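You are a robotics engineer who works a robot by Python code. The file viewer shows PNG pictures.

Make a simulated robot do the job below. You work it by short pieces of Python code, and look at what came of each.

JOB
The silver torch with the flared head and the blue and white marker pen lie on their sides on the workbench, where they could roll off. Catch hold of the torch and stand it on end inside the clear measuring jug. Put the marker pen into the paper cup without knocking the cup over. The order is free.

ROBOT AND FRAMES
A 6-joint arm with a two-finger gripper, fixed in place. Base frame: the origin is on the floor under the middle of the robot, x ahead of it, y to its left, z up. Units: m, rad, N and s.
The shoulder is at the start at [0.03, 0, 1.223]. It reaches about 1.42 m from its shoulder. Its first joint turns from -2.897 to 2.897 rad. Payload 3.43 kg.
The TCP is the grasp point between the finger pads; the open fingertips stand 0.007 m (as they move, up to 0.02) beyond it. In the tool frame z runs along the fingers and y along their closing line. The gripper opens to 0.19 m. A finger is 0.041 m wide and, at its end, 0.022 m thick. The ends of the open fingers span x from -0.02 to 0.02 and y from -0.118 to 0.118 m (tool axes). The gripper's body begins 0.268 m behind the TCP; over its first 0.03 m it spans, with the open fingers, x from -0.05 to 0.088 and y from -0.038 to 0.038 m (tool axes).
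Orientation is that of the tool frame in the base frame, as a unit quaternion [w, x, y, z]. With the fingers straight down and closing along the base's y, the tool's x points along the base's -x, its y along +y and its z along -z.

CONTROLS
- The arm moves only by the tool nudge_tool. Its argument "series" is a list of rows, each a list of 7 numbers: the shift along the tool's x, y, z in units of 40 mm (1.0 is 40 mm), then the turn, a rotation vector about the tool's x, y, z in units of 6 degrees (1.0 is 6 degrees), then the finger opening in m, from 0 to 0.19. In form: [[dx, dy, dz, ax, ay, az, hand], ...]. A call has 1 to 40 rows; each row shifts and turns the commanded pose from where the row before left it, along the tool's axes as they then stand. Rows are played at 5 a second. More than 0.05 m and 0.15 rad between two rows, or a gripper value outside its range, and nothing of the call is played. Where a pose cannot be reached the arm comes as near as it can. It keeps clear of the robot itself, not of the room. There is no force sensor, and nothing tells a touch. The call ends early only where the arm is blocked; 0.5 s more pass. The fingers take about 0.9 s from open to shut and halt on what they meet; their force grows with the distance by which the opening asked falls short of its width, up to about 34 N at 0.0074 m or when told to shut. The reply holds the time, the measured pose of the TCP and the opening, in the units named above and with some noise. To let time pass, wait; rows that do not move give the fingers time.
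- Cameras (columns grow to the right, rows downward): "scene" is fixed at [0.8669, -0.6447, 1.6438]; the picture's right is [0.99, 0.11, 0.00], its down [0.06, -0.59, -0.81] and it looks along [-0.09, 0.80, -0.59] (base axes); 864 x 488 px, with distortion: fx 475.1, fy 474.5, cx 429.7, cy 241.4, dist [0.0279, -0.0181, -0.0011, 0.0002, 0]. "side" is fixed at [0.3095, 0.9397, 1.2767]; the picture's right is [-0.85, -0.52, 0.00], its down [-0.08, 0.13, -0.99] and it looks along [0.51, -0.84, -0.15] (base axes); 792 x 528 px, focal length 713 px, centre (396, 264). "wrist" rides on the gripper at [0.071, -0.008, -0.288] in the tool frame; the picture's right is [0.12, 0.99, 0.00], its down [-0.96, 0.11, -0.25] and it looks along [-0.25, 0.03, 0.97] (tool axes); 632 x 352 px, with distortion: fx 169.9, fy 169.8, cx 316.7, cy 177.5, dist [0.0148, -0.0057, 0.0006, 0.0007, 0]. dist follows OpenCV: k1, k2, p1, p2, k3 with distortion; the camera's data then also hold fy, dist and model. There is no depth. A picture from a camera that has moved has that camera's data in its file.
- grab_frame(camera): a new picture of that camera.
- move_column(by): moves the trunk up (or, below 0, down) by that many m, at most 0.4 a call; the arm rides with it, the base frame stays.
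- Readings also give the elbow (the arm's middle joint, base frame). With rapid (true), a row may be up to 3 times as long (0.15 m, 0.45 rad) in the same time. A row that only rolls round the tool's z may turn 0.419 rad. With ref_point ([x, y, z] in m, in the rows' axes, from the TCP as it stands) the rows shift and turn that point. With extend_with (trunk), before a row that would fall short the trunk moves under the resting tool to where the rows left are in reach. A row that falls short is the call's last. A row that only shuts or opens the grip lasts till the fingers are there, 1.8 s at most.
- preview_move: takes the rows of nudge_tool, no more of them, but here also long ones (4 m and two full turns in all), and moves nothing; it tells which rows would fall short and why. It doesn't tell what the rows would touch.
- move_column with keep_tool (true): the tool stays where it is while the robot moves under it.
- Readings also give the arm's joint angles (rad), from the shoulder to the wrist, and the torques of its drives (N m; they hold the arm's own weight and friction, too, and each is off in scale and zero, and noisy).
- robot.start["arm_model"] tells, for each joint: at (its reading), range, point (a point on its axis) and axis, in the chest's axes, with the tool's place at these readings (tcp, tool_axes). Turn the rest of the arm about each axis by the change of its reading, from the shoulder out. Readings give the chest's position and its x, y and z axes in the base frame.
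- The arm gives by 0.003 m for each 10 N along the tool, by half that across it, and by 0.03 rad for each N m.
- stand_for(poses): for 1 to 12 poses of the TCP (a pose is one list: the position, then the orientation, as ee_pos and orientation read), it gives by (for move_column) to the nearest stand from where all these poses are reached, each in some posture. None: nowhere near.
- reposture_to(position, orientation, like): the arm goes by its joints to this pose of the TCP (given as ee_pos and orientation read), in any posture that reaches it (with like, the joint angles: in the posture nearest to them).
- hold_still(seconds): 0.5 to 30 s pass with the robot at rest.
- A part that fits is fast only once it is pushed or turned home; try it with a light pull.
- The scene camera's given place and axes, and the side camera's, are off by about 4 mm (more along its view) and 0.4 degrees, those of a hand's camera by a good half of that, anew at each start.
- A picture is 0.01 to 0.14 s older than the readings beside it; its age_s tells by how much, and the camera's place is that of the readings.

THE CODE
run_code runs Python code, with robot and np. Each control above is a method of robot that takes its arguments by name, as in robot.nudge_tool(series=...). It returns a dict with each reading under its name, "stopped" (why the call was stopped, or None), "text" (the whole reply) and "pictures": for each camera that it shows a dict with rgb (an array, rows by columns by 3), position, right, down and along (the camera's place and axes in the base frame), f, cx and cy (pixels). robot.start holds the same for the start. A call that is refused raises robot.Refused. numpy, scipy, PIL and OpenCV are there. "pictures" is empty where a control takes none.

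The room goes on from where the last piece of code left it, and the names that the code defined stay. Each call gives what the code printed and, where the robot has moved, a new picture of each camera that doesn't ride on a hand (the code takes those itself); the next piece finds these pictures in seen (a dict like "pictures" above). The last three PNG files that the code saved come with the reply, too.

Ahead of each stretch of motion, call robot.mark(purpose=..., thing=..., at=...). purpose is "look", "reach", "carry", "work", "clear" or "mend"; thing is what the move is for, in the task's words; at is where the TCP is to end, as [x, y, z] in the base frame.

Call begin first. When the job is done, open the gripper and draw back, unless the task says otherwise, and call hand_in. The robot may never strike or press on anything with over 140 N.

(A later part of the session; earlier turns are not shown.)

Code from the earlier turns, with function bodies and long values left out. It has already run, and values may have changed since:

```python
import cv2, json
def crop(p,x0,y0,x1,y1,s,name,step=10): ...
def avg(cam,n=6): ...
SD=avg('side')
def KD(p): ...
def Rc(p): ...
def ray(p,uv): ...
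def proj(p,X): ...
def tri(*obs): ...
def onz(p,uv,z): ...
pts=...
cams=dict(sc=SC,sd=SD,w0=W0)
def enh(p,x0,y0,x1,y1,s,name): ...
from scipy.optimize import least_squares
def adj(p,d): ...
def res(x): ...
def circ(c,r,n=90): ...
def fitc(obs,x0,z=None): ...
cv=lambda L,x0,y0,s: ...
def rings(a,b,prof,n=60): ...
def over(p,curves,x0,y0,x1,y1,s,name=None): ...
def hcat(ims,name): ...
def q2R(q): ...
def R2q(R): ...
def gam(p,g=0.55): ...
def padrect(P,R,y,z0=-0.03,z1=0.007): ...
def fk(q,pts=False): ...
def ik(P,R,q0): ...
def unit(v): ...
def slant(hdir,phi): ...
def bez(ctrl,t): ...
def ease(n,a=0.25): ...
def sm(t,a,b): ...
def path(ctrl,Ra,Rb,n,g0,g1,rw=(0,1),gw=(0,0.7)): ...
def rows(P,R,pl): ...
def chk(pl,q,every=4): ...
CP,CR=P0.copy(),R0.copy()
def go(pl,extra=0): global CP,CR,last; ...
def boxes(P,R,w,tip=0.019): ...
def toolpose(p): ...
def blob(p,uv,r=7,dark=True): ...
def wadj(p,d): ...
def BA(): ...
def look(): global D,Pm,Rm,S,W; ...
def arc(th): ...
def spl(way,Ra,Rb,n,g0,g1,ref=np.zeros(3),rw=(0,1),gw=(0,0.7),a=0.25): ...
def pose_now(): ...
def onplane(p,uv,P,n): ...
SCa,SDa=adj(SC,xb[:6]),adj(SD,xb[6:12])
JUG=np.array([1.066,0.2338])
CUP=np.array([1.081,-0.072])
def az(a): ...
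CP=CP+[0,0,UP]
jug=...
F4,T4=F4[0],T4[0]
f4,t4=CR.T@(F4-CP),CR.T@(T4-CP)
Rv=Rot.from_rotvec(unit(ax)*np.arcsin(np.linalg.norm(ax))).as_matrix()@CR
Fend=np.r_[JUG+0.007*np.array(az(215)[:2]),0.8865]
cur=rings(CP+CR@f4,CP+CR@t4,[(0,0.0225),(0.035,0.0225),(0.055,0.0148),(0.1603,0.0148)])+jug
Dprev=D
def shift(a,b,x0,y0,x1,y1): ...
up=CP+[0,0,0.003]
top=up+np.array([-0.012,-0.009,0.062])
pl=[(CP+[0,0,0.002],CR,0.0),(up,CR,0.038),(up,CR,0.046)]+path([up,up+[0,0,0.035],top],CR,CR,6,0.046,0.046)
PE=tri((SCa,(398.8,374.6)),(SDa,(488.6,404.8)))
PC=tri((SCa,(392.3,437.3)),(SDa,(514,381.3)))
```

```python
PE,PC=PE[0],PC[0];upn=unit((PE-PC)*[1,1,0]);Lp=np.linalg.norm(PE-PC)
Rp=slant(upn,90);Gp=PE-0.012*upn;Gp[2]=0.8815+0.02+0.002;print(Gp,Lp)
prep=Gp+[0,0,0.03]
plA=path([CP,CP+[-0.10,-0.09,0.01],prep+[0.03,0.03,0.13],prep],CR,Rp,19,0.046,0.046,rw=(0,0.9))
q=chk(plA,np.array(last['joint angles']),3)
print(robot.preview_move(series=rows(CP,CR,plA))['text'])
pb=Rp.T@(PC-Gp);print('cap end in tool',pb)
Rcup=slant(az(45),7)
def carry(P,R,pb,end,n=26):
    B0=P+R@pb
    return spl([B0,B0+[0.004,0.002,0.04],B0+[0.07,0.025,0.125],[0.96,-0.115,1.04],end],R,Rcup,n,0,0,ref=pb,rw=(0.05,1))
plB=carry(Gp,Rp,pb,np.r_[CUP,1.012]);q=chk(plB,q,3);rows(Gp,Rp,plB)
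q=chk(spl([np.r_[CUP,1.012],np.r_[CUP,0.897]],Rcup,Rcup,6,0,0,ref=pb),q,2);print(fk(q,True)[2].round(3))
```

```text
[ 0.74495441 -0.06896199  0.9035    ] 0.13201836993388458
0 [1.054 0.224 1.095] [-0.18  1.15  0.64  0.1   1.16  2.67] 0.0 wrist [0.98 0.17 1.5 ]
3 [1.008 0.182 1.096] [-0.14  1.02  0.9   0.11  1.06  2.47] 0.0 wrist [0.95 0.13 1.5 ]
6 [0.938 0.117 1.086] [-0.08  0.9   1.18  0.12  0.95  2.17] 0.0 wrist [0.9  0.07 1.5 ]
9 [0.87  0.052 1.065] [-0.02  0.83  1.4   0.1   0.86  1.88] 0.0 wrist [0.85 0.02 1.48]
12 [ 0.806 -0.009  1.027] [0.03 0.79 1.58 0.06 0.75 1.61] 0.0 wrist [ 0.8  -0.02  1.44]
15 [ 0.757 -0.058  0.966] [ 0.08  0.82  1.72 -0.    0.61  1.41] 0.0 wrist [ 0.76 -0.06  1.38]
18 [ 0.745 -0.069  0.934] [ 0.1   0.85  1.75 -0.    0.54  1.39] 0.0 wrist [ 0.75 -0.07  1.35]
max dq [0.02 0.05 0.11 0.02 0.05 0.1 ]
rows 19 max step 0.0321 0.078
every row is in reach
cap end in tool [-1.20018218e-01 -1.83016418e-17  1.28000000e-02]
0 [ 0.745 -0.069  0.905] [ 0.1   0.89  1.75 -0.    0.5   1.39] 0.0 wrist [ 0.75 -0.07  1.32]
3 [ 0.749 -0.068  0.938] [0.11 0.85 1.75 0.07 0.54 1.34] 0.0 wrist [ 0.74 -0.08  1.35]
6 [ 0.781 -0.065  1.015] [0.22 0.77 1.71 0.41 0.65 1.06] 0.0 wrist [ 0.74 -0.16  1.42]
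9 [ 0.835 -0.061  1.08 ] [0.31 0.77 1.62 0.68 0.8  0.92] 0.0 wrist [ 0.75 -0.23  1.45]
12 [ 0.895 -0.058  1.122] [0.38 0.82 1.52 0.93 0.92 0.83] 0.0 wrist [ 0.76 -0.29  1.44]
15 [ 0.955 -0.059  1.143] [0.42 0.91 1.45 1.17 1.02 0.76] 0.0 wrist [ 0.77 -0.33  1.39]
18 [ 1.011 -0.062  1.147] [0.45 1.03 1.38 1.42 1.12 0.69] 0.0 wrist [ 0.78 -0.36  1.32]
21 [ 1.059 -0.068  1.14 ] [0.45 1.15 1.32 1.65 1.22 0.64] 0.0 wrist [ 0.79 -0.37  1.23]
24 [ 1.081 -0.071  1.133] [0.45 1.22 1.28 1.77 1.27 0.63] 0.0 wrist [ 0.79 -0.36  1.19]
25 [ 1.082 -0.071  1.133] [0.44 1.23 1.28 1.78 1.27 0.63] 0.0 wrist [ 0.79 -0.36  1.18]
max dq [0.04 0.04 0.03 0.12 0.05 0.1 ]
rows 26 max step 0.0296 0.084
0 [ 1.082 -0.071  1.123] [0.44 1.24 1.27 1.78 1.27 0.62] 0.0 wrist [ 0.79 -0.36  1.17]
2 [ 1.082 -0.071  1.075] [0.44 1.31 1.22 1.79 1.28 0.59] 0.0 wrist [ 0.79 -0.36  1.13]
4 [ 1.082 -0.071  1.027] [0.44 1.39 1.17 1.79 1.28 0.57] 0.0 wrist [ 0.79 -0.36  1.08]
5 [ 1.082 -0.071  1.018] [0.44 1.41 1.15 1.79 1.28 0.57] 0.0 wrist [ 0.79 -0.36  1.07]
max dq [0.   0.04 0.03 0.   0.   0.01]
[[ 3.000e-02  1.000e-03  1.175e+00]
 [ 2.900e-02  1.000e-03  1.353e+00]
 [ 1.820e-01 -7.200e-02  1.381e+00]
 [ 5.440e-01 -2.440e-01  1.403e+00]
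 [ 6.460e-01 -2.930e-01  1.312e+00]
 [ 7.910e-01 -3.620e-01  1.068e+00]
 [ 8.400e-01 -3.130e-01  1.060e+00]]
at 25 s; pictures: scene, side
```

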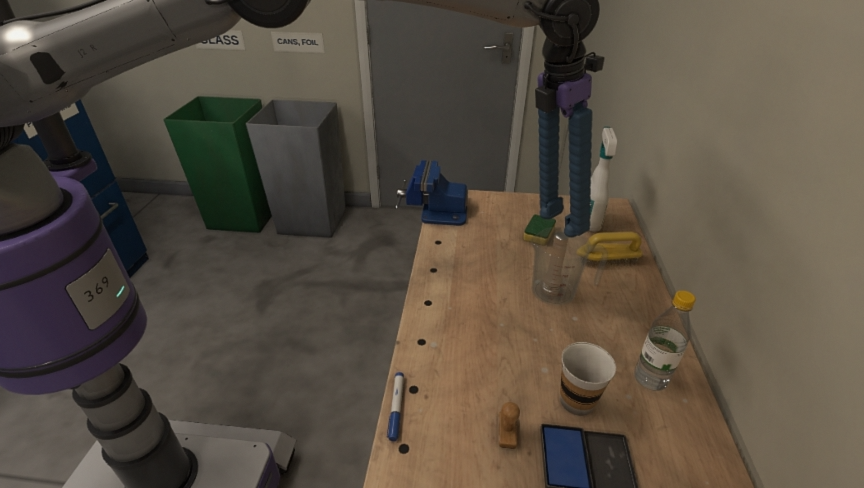

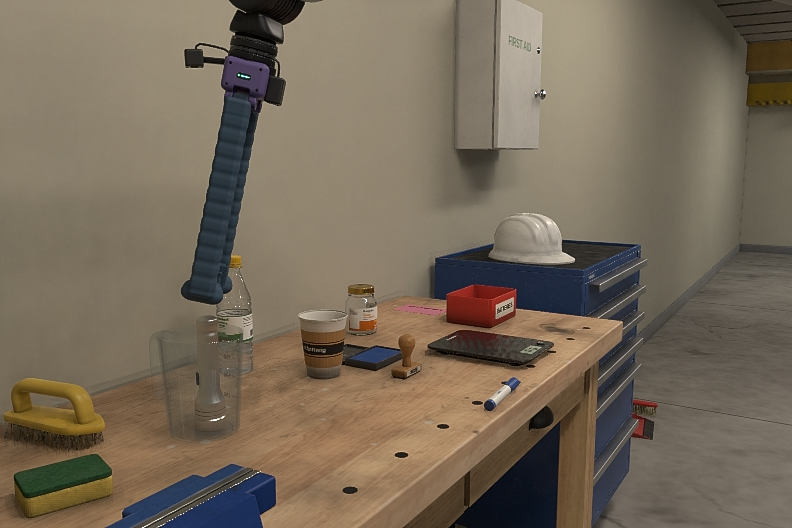

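```python
robot.mark(purpose='reach',thing='marker pen',at=Gp.tolist())
go(plA)
look();Pn,Rn=pose_now();print(Pn-CP)
cur=rings(PE,PC,[(0,0.009),(0.083,0.0095),(Lp,0.009)])+boxes(Pn,Rn,0.046,0.0195)
hcat([over(gam(W),[],275,135,360,250,7),over(gam(W),cur,275,135,360,250,7)],'a.png')
hcat([over(gam(D),[],450,345,535,425,8),over(gam(D),cur,450,345,535,425,8)],'b.png')
hcat([over(gam(S),[],360,325,440,450,7),over(gam(S),cur,360,325,440,450,7)],'c.png')
```

```text
rows 19 max step 0.0321 0.078
time_s: 29.0
ee_pos: [0.7436, -0.0687, 0.9327]
orientation: [0.0, 0.68, 0.734, 0.0]
gripper_width: 0.0457
joint angles: [0.096, 0.846, 0.0, 1.756, 0.0, 0.539, 1.396]
joint torques: [2.21, -54.15, 0.16, -11.07, -0.39, -0.39, 0.34]
elbow: [0.4858, -0.0425, 1.6982]
joints allow a turn about the tool's z of: [1.571, -4.363]
trunk travel left (down, up): [-0.33, 0.11]
chest position: [0.001, 0.001, 1.3508]
chest axes: [[1.0, 0.0, -0.0009], [0.0, 1.0, -0.0001], [0.0009, 0.0001, 1.0]]
err [-0.0014  0.0003 -0.0008] [ 0.      0.     -0.0033]
[-0.00115261  0.00116118 -0.00058484]
at 29 s; pictures: scene, side, a.png, b.png, c.png
```

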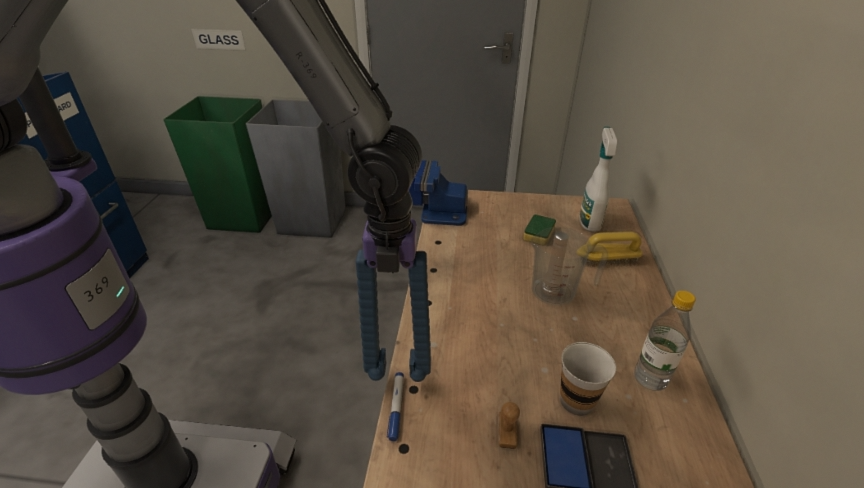

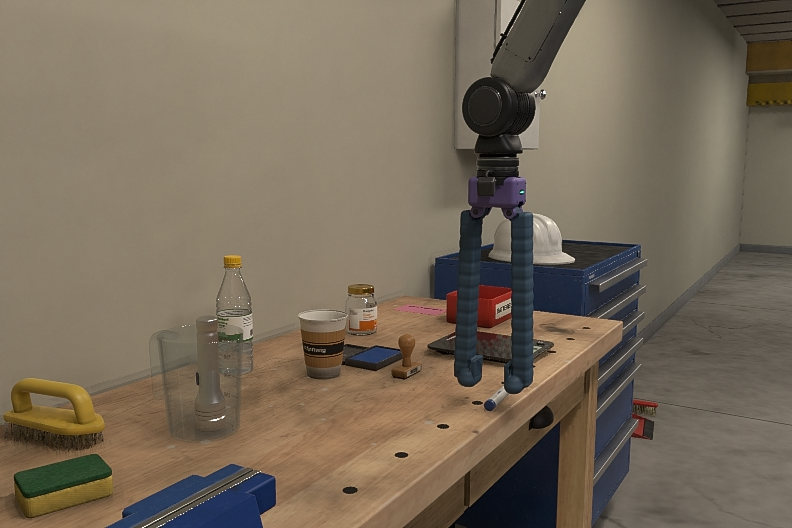

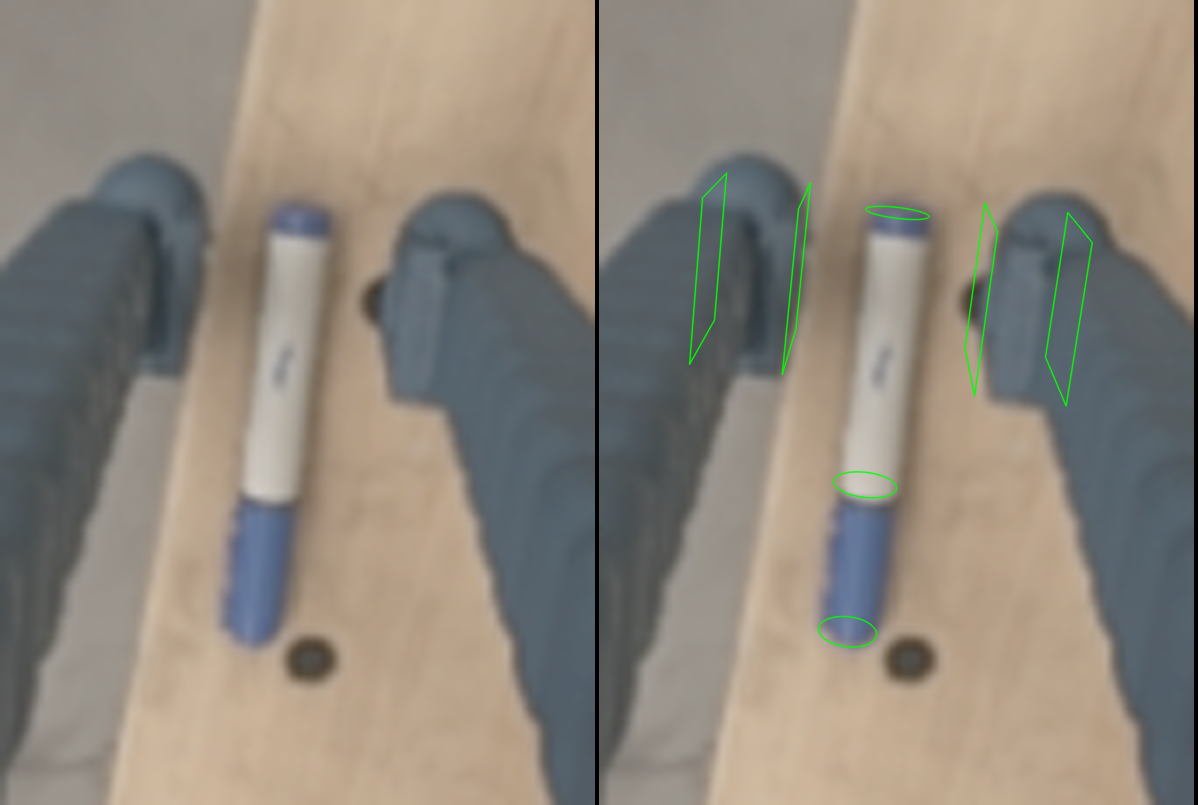

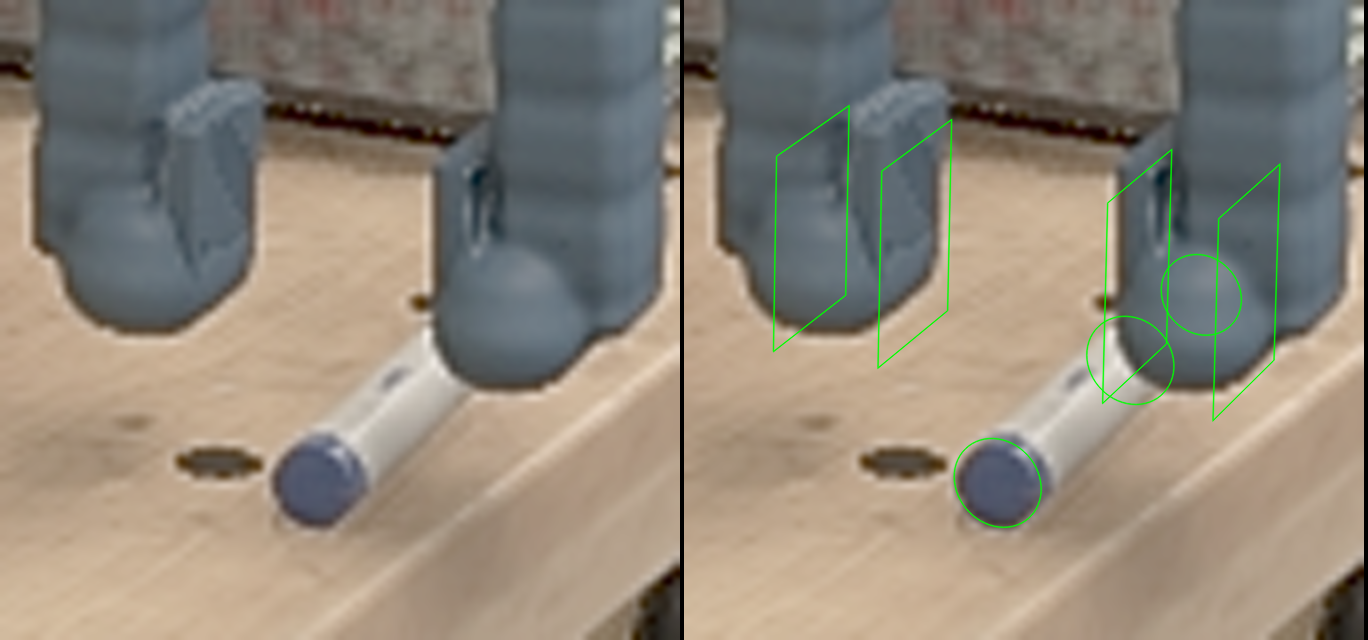

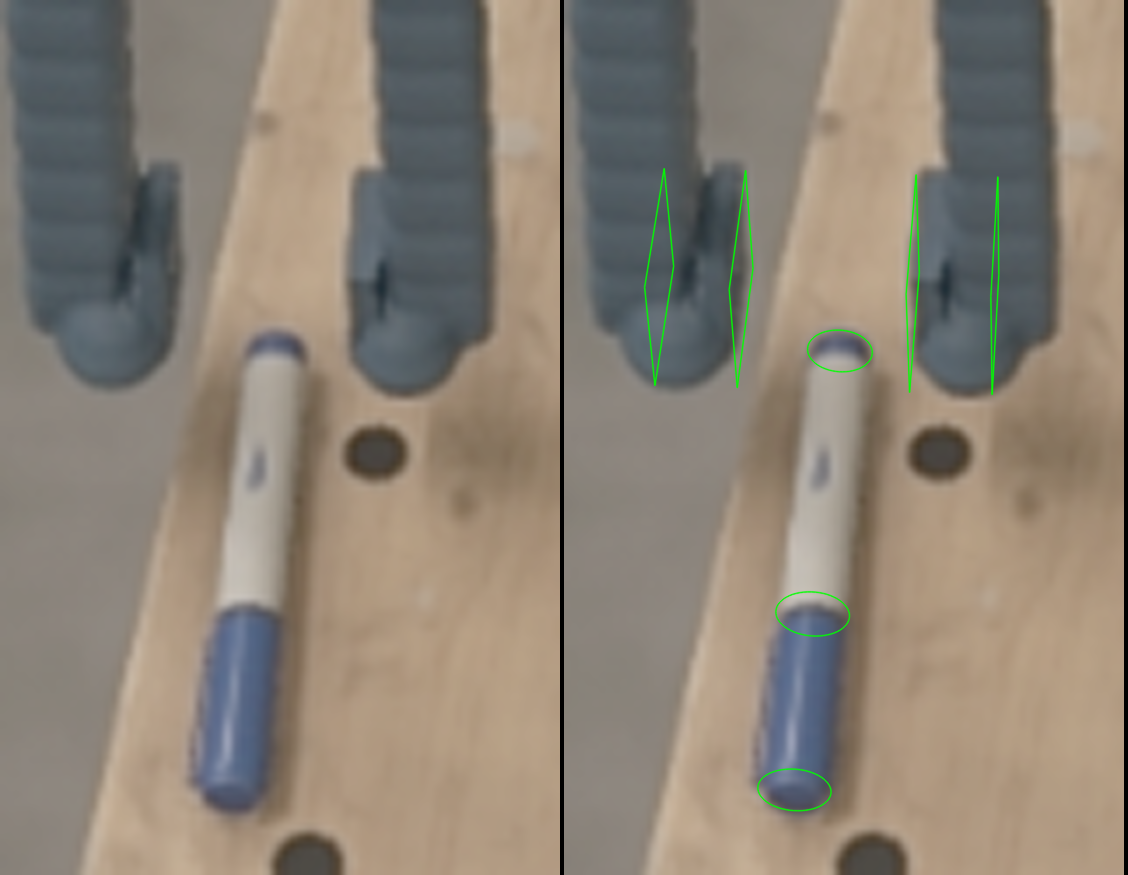

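```python
def f(x):
    c=x[:3];a=x[3];b=x[4];r=[]
    for p,sx,sy,uv in ((D,1,1,(467,377)),(D,1,-1,(513.5,384)),(S,-1,-1,(375.6,372.4)),(S,-1,1,(417.5,373.2))):
        r+=list(proj(p,c+Rn@[sx*a,sy*b,0])[0]-uv)
    return r+[(a-0.0145)/0.002]
s=least_squares(f,[*Pn,0.0145,0.038],x_scale=.001);print(s.x.round(4),s.fun.round(2),'in tool',(Rn.T@(s.x[:3]-Pn)).round(4))
print('bulb radius',9.15/713*((s.x[:3]-D['position'])@D['along']),7.9/475*((s.x[:3]-S['position'])@S['along']))
cams['w2']=dict(robot.grab_frame(camera='wrist')['pictures']['wrist'],rgb=W['rgb'])
for k,XY in (('F',(0.7754,-0.2009)),('D',(0.7754,0.0394)),('C',(0.7752,0.1605))):
    uv=proj(W,[*XY,0.8815])[0];b=blob(W,uv,7);print(k,uv.round(1),b);pts[k]['w2']=b
xb2,C2=BA()
```

```text
[ 0.7441 -0.0707  0.9306  0.014   0.0385] [-0.34 -0.02 -0.02 -0.05 -0.02 -0.09 -0.38  0.21 -0.27] in tool [-0.0029  0.0001  0.0024]
bulb radius 0.014481048885179964 0.014823623537863023
F [318.3 229. ] (np.float64(317.28), np.float64(227.33))
D [343.2 118. ] (np.float64(343.9), np.float64(117.64))
C [359.7  44.8] (np.float64(360.4), np.float64(45.34))
cost 13.302397065928858 [[-0.0021  0.0032  0.0032 -0.0002 -0.0054  0.0024]
 [ 0.0015  0.0005  0.0011 -0.0002  0.0006 -0.002 ]
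 [ 0.0005  0.0045  0.0002  0.0025  0.0006  0.0013]] z 0.8795056276226187 0.0013452348074149204
{'D': [0.7771, 0.0391], 'E': [0.7763, -0.0805], 'F': [0.7754, -0.2006], 'A': [0.777, 0.3994], 'g': [0.8028, 0.0352], 'k': [0.802, -0.0937], 'ke': [0.7266, 0.0329], 's1': [0.8286, 0.1482], 's2': [1.0288, -0.0053], 's3': [0.9463, 0.1089], 'C': [0.7771, 0.1601], 's4': [1.1083, 0.1473], 's5': [1.053, 0.1071]}
at 29 s; pictures: none, as the robot has not moved
```

```python
G=CP+[0.0008,0.0005,-0.0312]
go(path([CP,G],CR,CR,5,0.046,0.038))
Dp0=D;look();Pn,Rn=pose_now();print(Pn-CP)
hcat([over(gam(D),[],450,360,535,430,9),over(gam(S),[],365,345,435,450,7)],'a.png')
print(shift(Dp0,D,455,352,484,390))
```

```text
rows 5 max step 0.0078 0.0
time_s: 30.2
ee_pos: [0.7446, -0.0675, 0.9039]
orientation: [0.0, 0.678, 0.735, -0.001]
gripper_width: 0.0392
joint angles: [0.096, 0.887, 0.0, 1.752, -0.002, 0.504, 1.4]
joint torques: [2.5, -55.62, 0.15, -10.88, -0.31, -0.37, 0.3]
elbow: [0.4991, -0.0475, 1.6765]
joints allow a turn about the tool's z of: [1.571, -4.363]
trunk travel left (down, up): [-0.33, 0.11]
chest position: [0.0012, 0.0008, 1.3507]
chest axes: [[1.0, 0.0, -0.0011], [0.0, 1.0, 0.0], [0.0011, 0.0, 1.0]]
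err [-0.0012  0.001   0.0016] [-0.0015  0.0014  0.001 ]
[-0.00195572  0.00074839  0.0010289 ]
(0.63, array([ 22.34, -17.2 ]))
at 30 s; pictures: scene, side, a.png
```

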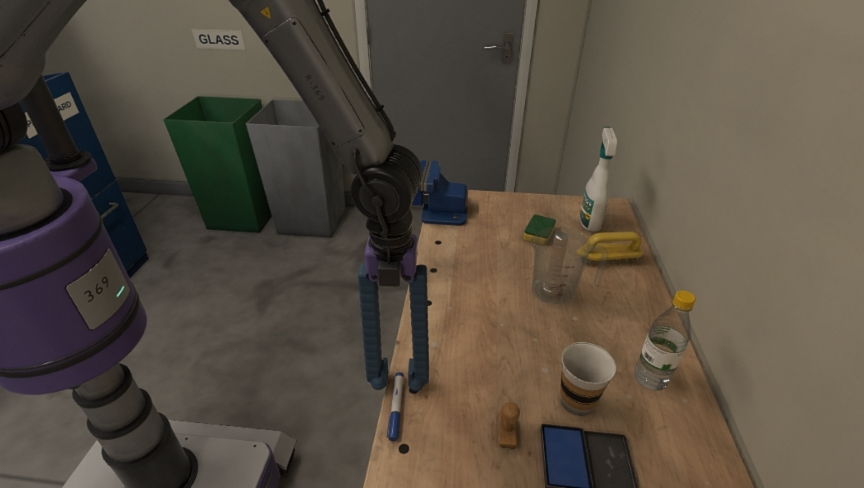

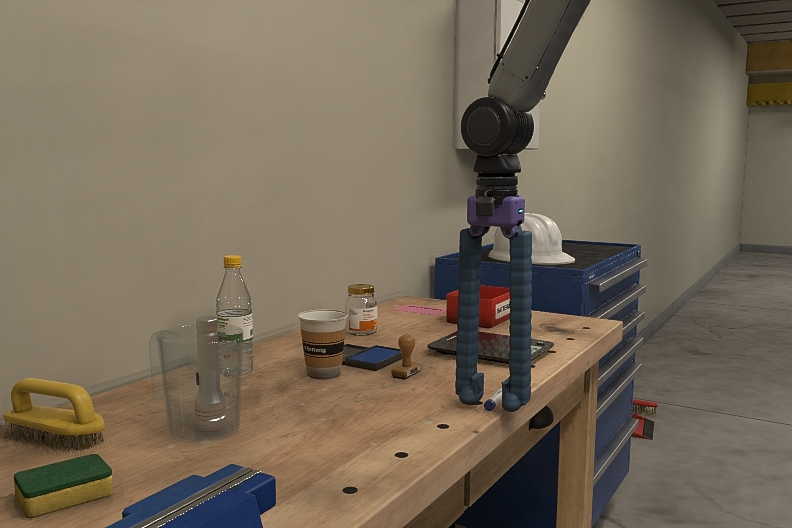

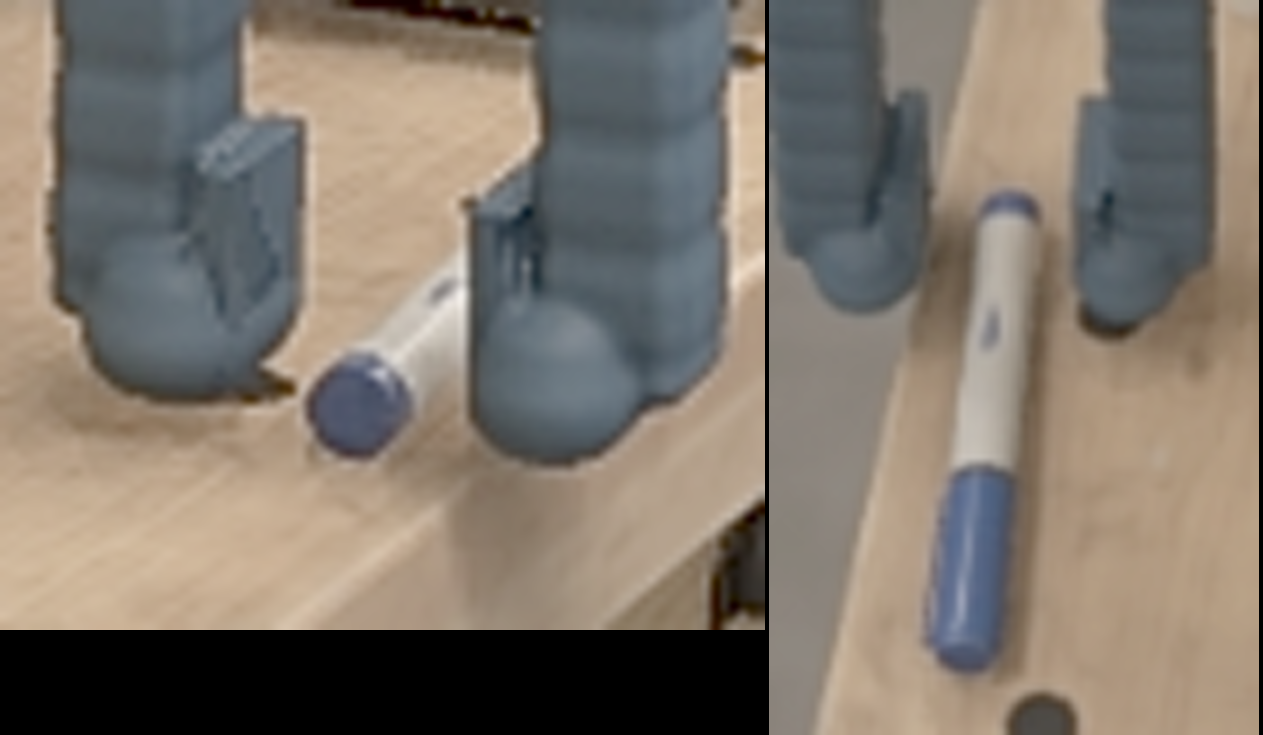

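```python
G=CP+[0,0,-0.0025]
go([(G,CR,0.034),(G,CR,0.028),(G,CR,0.022),(G,CR,0.0)])
look()
hcat([over(gam(D),[],450,360,535,430,9),over(gam(S),[],365,345,435,450,7)],'a.png')
crop(gam(W),275,135,360,250,7,'b.png');Wpg=W
```

```text
rows 4 max step 0.0025 0.0
time_s: 31.6
ee_pos: [0.7437, -0.0677, 0.9005]
orientation: [0.0, 0.678, 0.735, 0.0]
gripper_width: 0.0156
joint angles: [0.094, 0.892, 0.0, 1.754, -0.002, 0.496, 1.4]
joint torques: [1.52, -55.32, 0.34, -10.84, -0.27, -0.3, 0.27]
elbow: [0.5005, -0.0428, 1.6747]
joints allow a turn about the tool's z of: [1.571, -4.363]
trunk travel left (down, up): [-0.33, 0.11]
chest position: [0.0016, 0.0008, 1.3507]
chest axes: [[1.0, 0.0, -0.0014], [0.0, 1.0, 0.0], [0.0014, 0.0, 1.0]]
err [-0.0021  0.0008  0.0007] [-0.     0.     0.001]
at 32 s; pictures: scene, side, a.png, b.png
```

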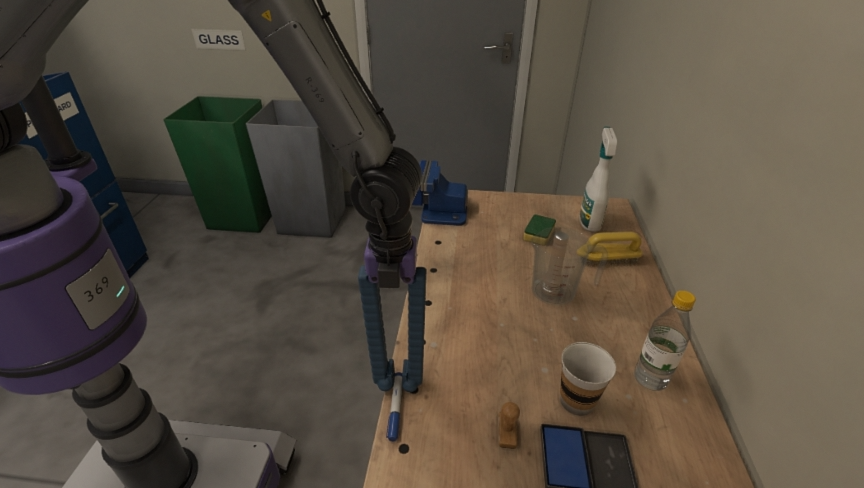

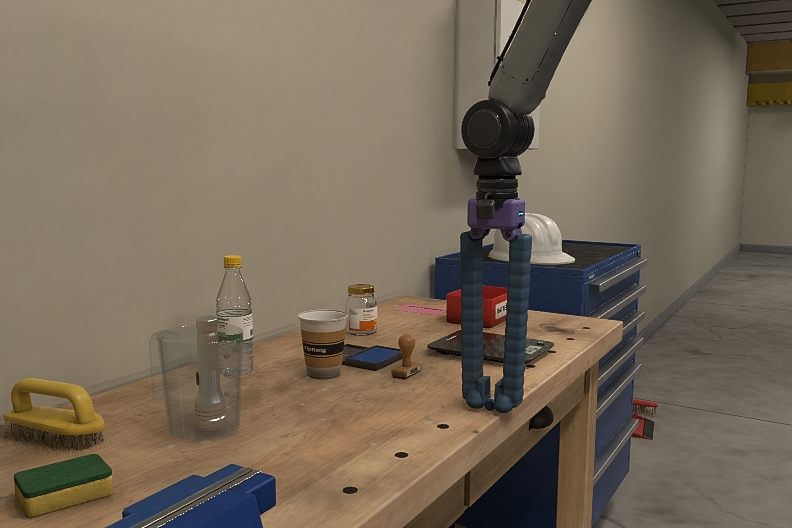

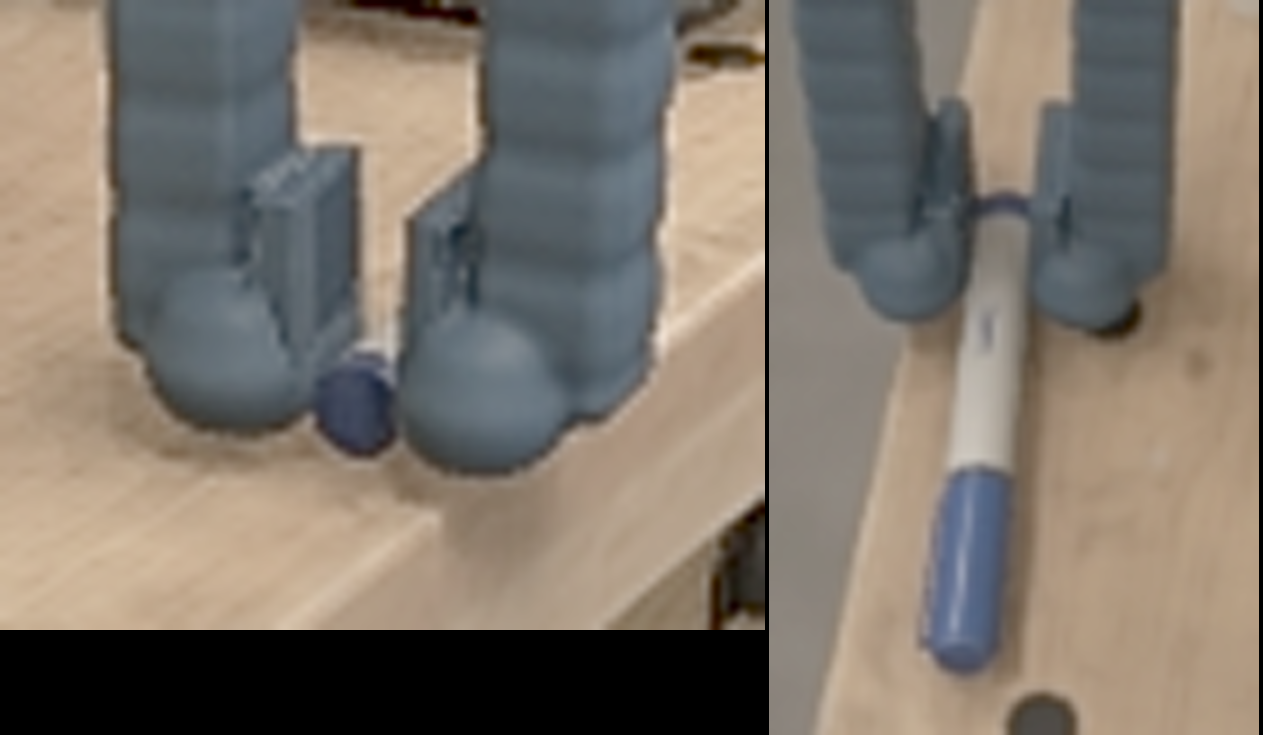

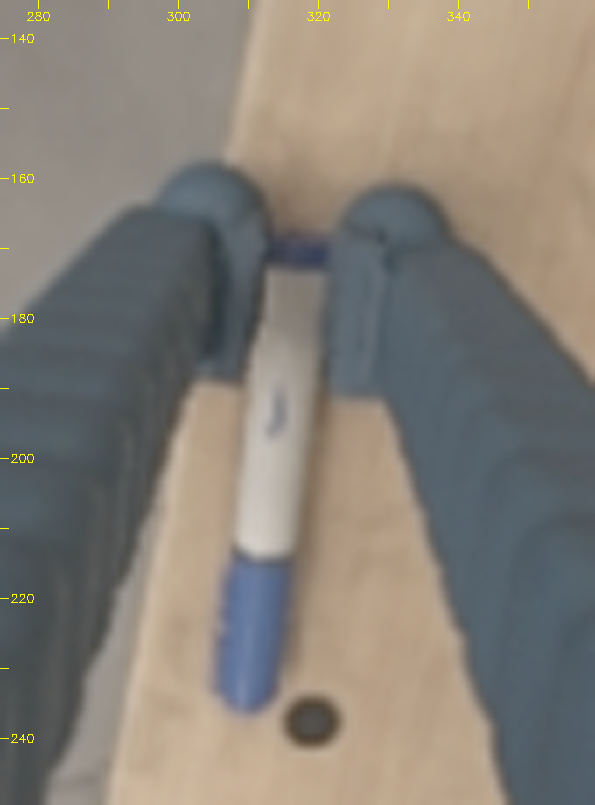

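```python
pb=CR.T@(PC-CP);pt=CR.T@(PE-CP);print(pb,pt)
robot.mark(purpose='carry',thing='marker pen',at=[1.082,-0.071,1.018])
go(path([CP,CP+[0,0,0.02],CP+[0.012,0,0.04]],CR,CR,5,0,0))
look()
pprof=[(0,0.009),(0.083,0.0095),(Lp,0.009)]
cur=rings(CP+CR@pt,CP+CR@pb,pprof)
hcat([over(gam(D),cur,440,335,535,415,8),over(gam(S),cur,365,325,435,440,6)],'a.png')
hcat([over(gam(Wpg),[],285,150,350,245,7),over(gam(W),[],285,150,350,245,7)],'b.png')
```

```text
[-0.12045301 -0.00083723  0.0091    ] [ 0.01156521 -0.00083723  0.0093    ]
rows 5 max step 0.0106 0.0
time_s: 33.0
ee_pos: [0.7551, -0.069, 0.94]
orientation: [0.0, 0.678, 0.735, 0.0]
gripper_width: 0.0156
joint angles: [0.094, 0.848, 0.0, 1.723, -0.002, 0.572, 1.4]
joint torques: [2.4, -54.72, 0.18, -11.54, -0.28, -0.38, 0.32]
elbow: [0.4869, -0.0435, 1.6954]
joints allow a turn about the tool's z of: [1.571, -4.363]
trunk travel left (down, up): [-0.33, 0.11]
chest position: [0.0009, 0.0008, 1.3507]
chest axes: [[1.0, 0.0, -0.0009], [0.0, 1.0, 0.0], [0.0009, 0.0, 1.0]]
err [-0.0027 -0.0005  0.0002] [-0.     0.     0.001]
at 33 s; pictures: scene, side, a.png, b.png
```

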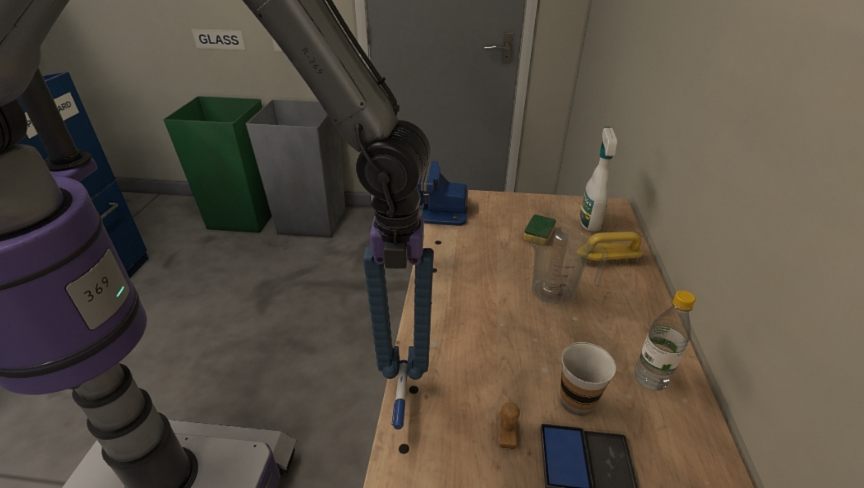

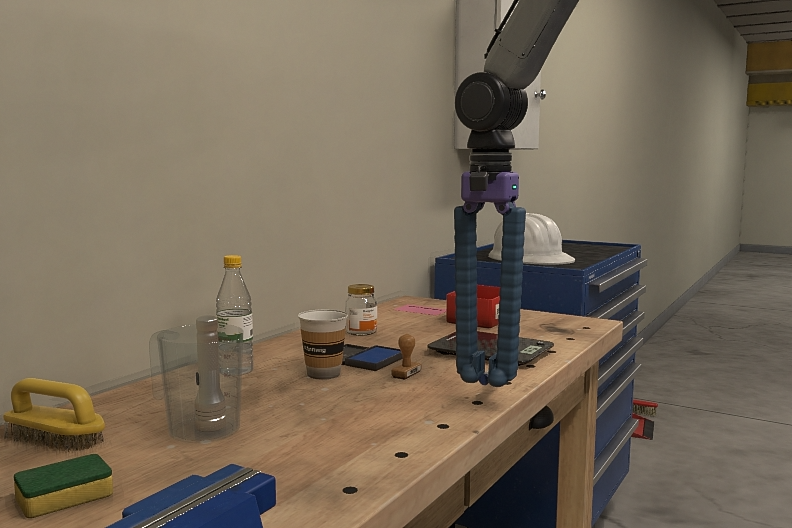

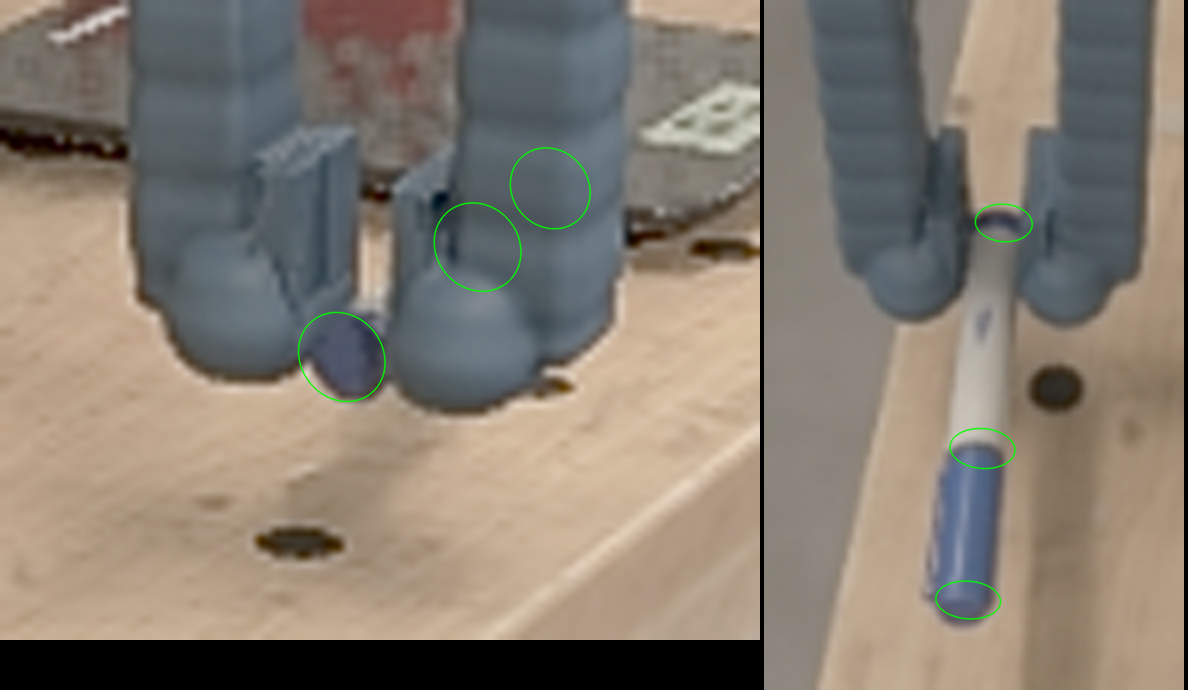

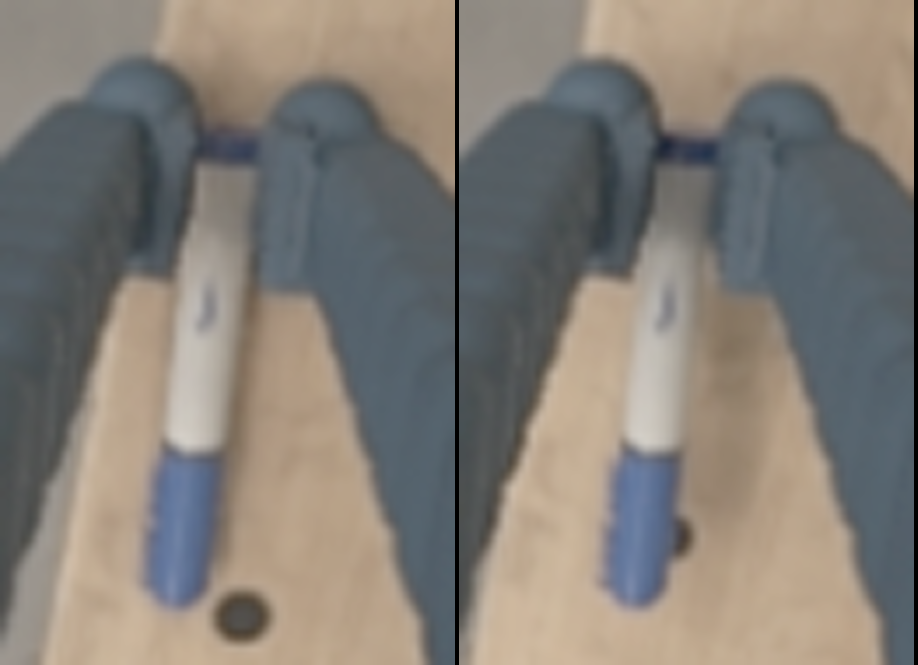

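```python
pb=np.array([-0.1205,0,0.010]);pt=np.array([0.0115,0,0.010])
B0=CP+CR@pb
Rcup=slant(az(45),6)
pl=spl([B0,B0+[0.06,0.022,0.065],[0.96,-0.118,1.035],[1.045,-0.084,1.032],np.r_[CUP,1.012]],CR,Rcup,22,0,0,ref=pb)
chk(pl,np.array(last['joint angles']),3);print(np.array([p+r@pb for p,r,g in pl])[::2].round(3))
pv=robot.preview_move(series=rows(CP,CR,pl))['text'];print(pv)
if 'every row is in reach' in pv:
    go(pl);look();Pn,Rn=pose_now();print(Pn-CP)
    cup=[circ([*CUP,0.9933],0.0453),circ([*CUP,0.8815],0.030)]
    cur=rings(CP+CR@pt,CP+CR@pb,pprof)+cup
    hcat([over(gam(D,.8),[],285,205,385,385,5),over(gam(D,.8),cur,285,205,385,385,5)],'a.png')
    hcat([over(gam(S,.8),[],545,265,645,420,6),over(gam(S,.8),cur,545,265,645,420,6)],'b.png')
    hcat([over(gam(W,.8),[],265,145,360,300,6),over(gam(W,.8),cur,265,145,360,300,6)],'c.png')
```

```text
0 [ 0.759 -0.068  0.942] [0.1  0.86 1.71 0.01 0.58 1.39] 0.0 wrist [ 0.76 -0.07  1.36]
3 [ 0.789 -0.062  0.986] [0.16 0.82 1.67 0.25 0.64 1.2 ] 0.0 wrist [ 0.76 -0.12  1.4 ]
6 [ 0.843 -0.056  1.054] [0.27 0.8  1.58 0.59 0.77 0.98] 0.0 wrist [ 0.77 -0.2   1.44]
9 [ 0.904 -0.054  1.102] [0.36 0.85 1.49 0.88 0.91 0.86] 0.0 wrist [ 0.78 -0.28  1.43]
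12 [ 0.966 -0.055  1.134] [0.41 0.94 1.41 1.16 1.02 0.77] 0.0 wrist [ 0.78 -0.33  1.39]
15 [ 1.024 -0.058  1.152] [0.44 1.04 1.35 1.44 1.13 0.7 ] 0.0 wrist [ 0.79 -0.36  1.32]
18 [ 1.069 -0.066  1.143] [0.45 1.18 1.3  1.7  1.24 0.64] 0.0 wrist [ 0.79 -0.36  1.22]
21 [ 1.083 -0.07   1.133] [0.44 1.24 1.27 1.79 1.29 0.62] 0.0 wrist [ 0.79 -0.36  1.18]
max dq [0.04 0.05 0.03 0.12 0.05 0.08]
[[ 0.768 -0.188  0.931]
 [ 0.78  -0.184  0.946]
 [ 0.804 -0.175  0.974]
 [ 0.835 -0.164  1.   ]
 [ 0.871 -0.151  1.017]
 [ 0.91  -0.137  1.027]
 [ 0.951 -0.121  1.034]
 [ 0.992 -0.105  1.038]
 [ 1.032 -0.089  1.036]
 [ 1.064 -0.078  1.023]
 [ 1.08  -0.072  1.013]]
rows 22 max step 0.0296 0.095
every row is in reach
rows 22 max step 0.0296 0.095
time_s: 37.6
ee_pos: [1.0808, -0.0698, 1.1319]
orientation: [-0.256, 0.686, 0.285, 0.618]
gripper_width: 0.0156
joint angles: [0.445, 1.23, 0.0, 1.285, 1.787, 1.292, 0.613]
joint torques: [1.94, -65.45, 0.39, -13.47, 0.68, 1.27, 0.39]
elbow: [0.528, -0.2402, 1.5008]
joints allow a turn about the tool's z of: [2.269, -3.491]
trunk travel left (down, up): [-0.33, 0.11]
chest position: [0.0011, 0.0009, 1.3508]
chest axes: [[1.0, 0.0, -0.001], [0.0, 1.0, -0.0001], [0.001, 0.0001, 1.0]]
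err [-0.0021  0.0003 -0.001 ] [-0.0007 -0.0008  0.0012]
[-0.00200076  0.00138939 -0.00046456]
at 38 s; pictures: scene, side, a.png, b.png, c.png
```

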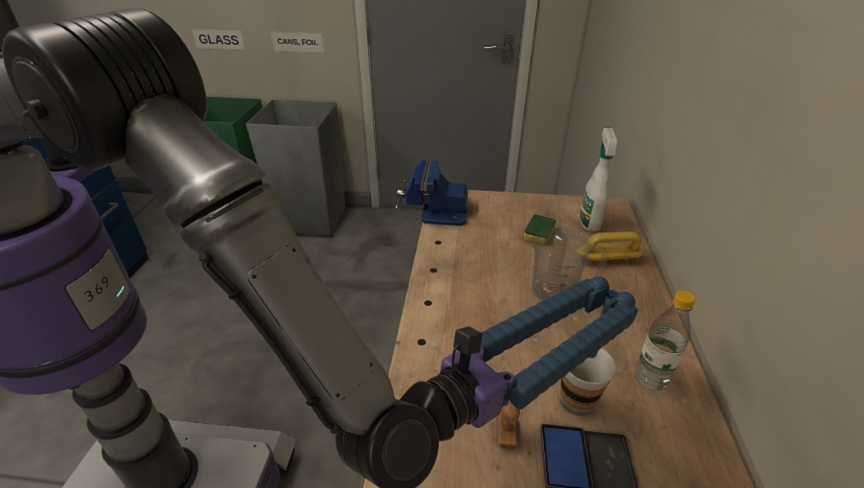

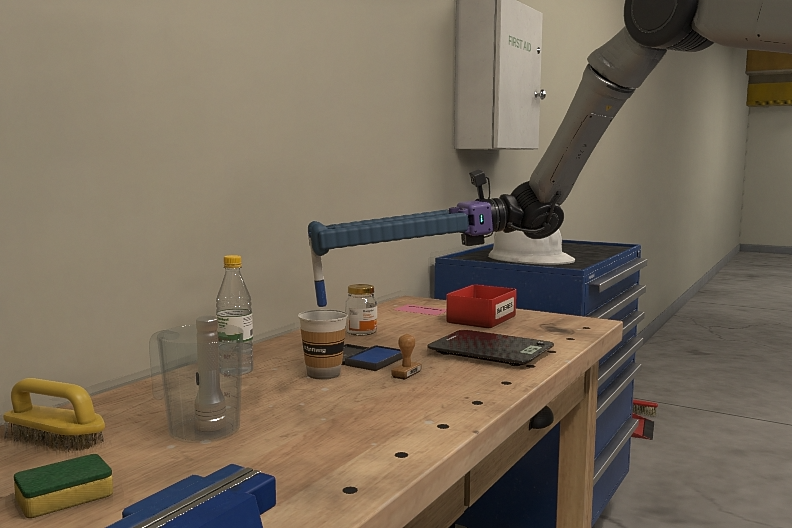

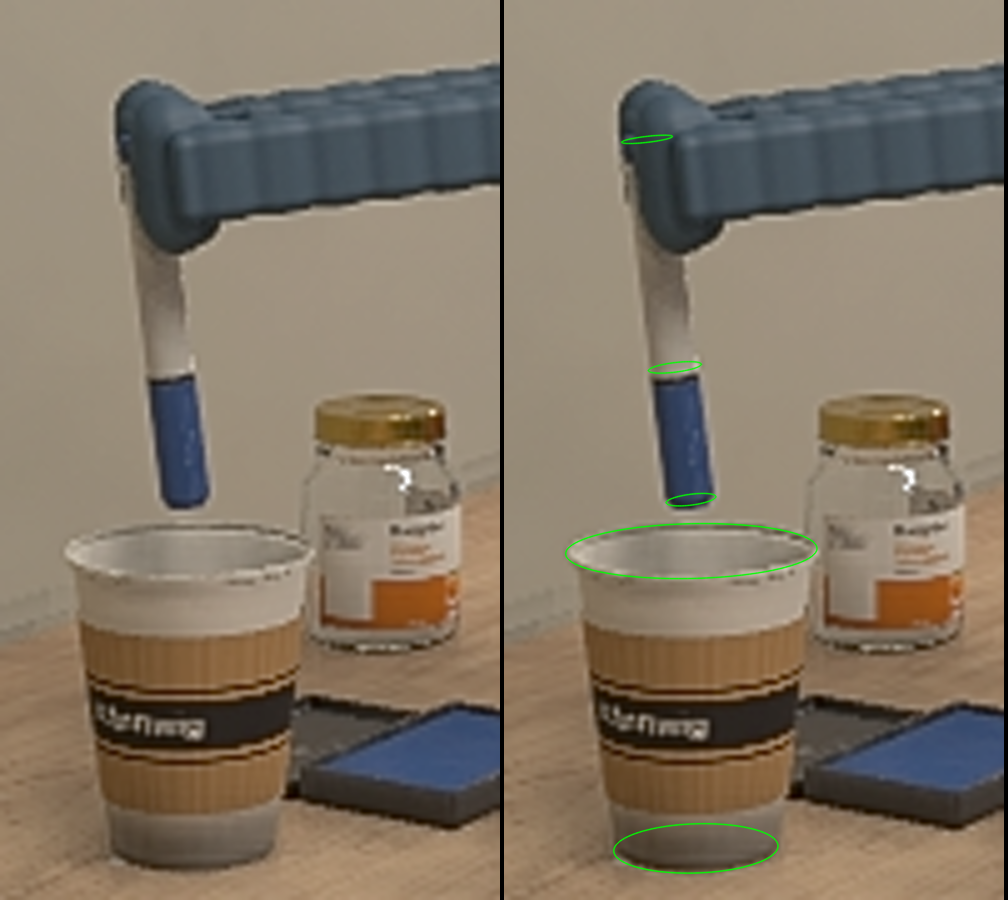

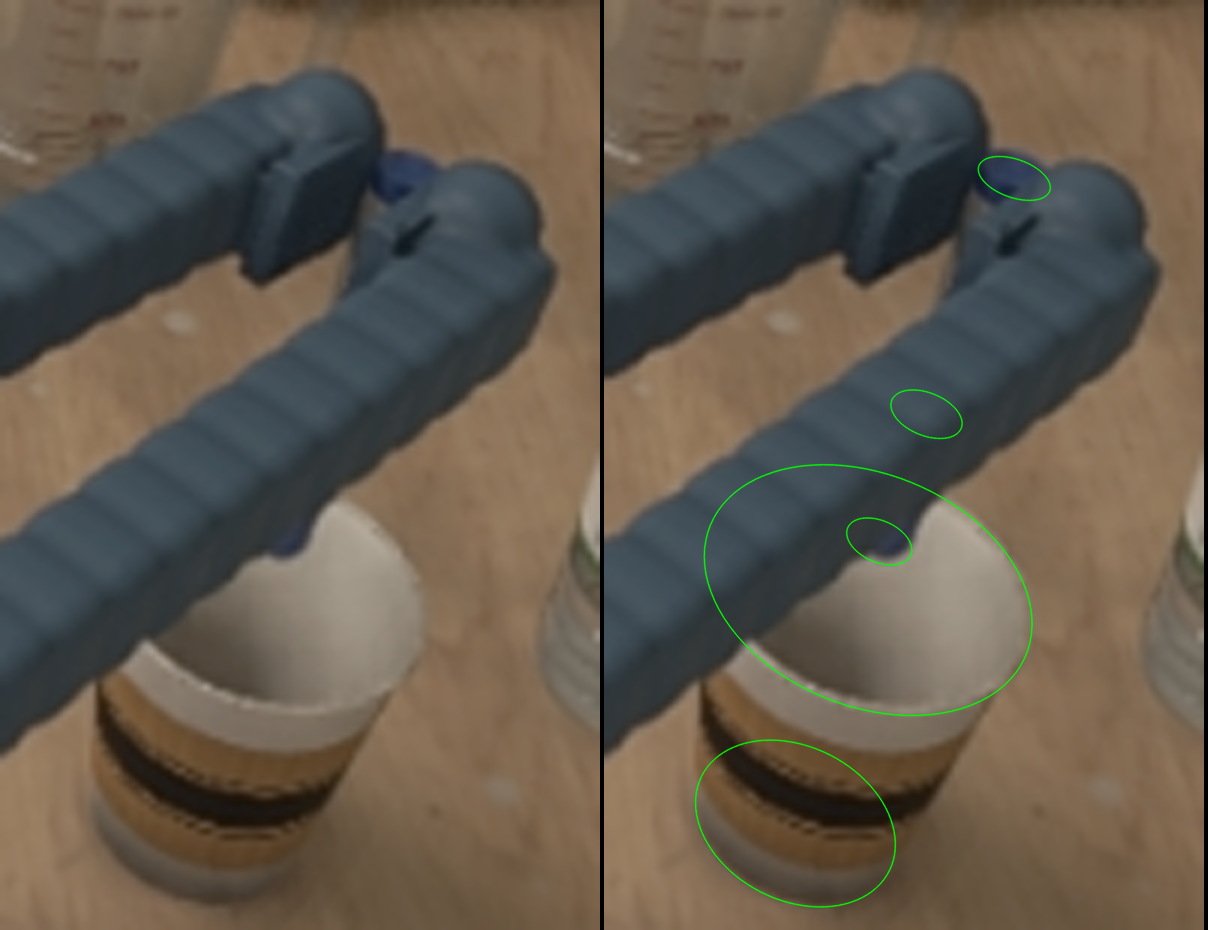

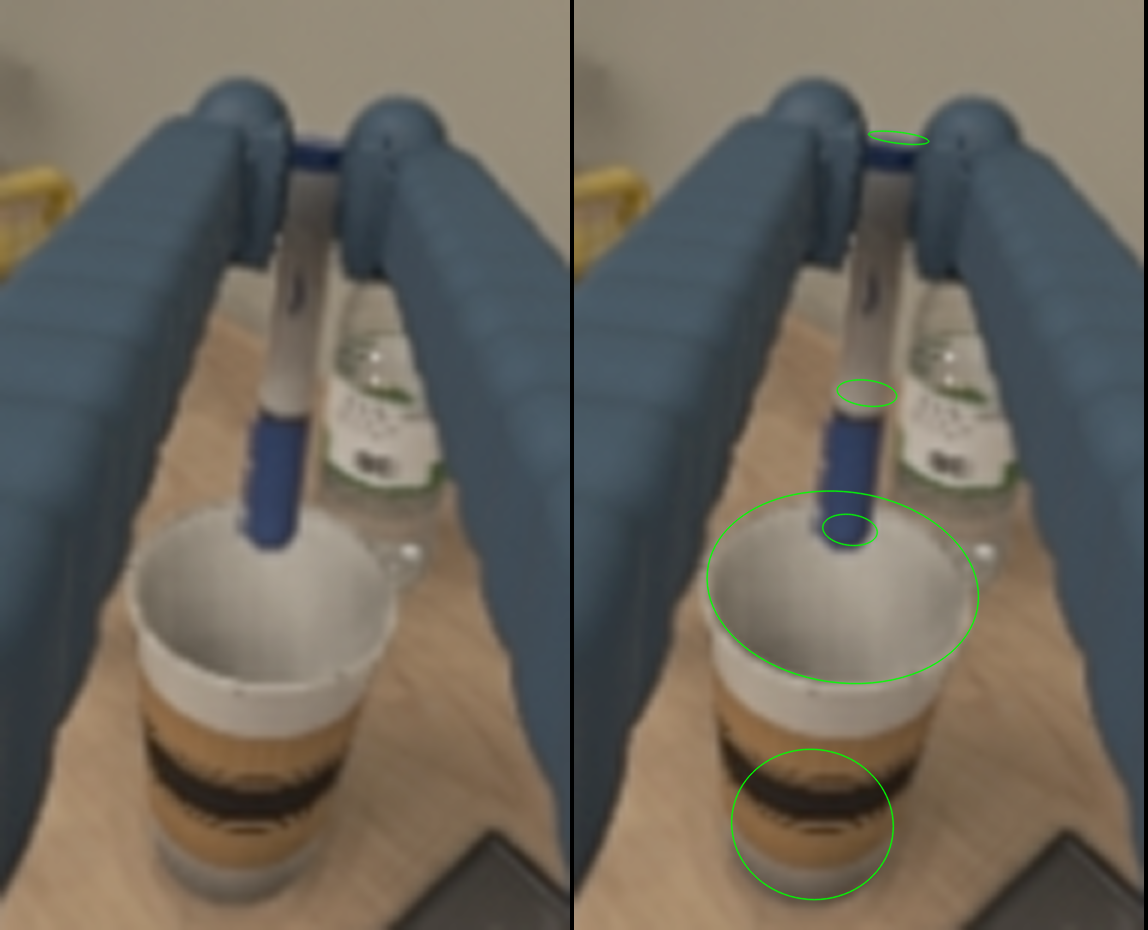

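```python
G=np.array([CP[0]-0.001,CP[1]-0.0015,1.0195])
go(path([CP,G],CR,CR,10,0,0))
Dc0=D;look();Pn,Rn=pose_now();print(Pn-CP)
cur=rings(CP+CR@pt,CP+CR@pb,pprof)+cup
hcat([over(gam(D,.8),[],288,270,368,385,8),over(gam(D,.8),cur,288,270,368,385,8)],'a.png')
hcat([over(gam(S,.8),[],545,315,635,420,7),over(gam(W,.8),[],275,145,360,255,7)],'b.png')
print('cup shift',shift(SD,D,300,335,345,380))
```

```text
rows 10 max step 0.0143 0.0
time_s: 40.0
ee_pos: [1.0811, -0.0714, 1.0192]
orientation: [-0.256, 0.687, 0.284, 0.618]
gripper_width: 0.0156
joint angles: [0.447, 1.401, 0.0, 1.171, 1.808, 1.3, 0.553]
joint torques: [2.1, -66.4, 0.19, -12.26, 0.55, 1.31, 0.4]
elbow: [0.5416, -0.2476, 1.4047]
joints allow a turn about the tool's z of: [2.443, -3.491]
trunk travel left (down, up): [-0.33, 0.11]
chest position: [0.0014, 0.0006, 1.3507]
chest axes: [[1.0, 0.0, -0.0012], [0.0, 1.0, 0.0002], [0.0012, -0.0002, 1.0]]
err [-0.0008  0.0002 -0.0003] [ 0.0001  0.001  -0.0008]
[-1.09230444e-03  1.50746826e-03  8.37541058e-05]
cup shift (0.984, array([-0.18, -0.08]))
at 40 s; pictures: scene, side, a.png, b.png
```

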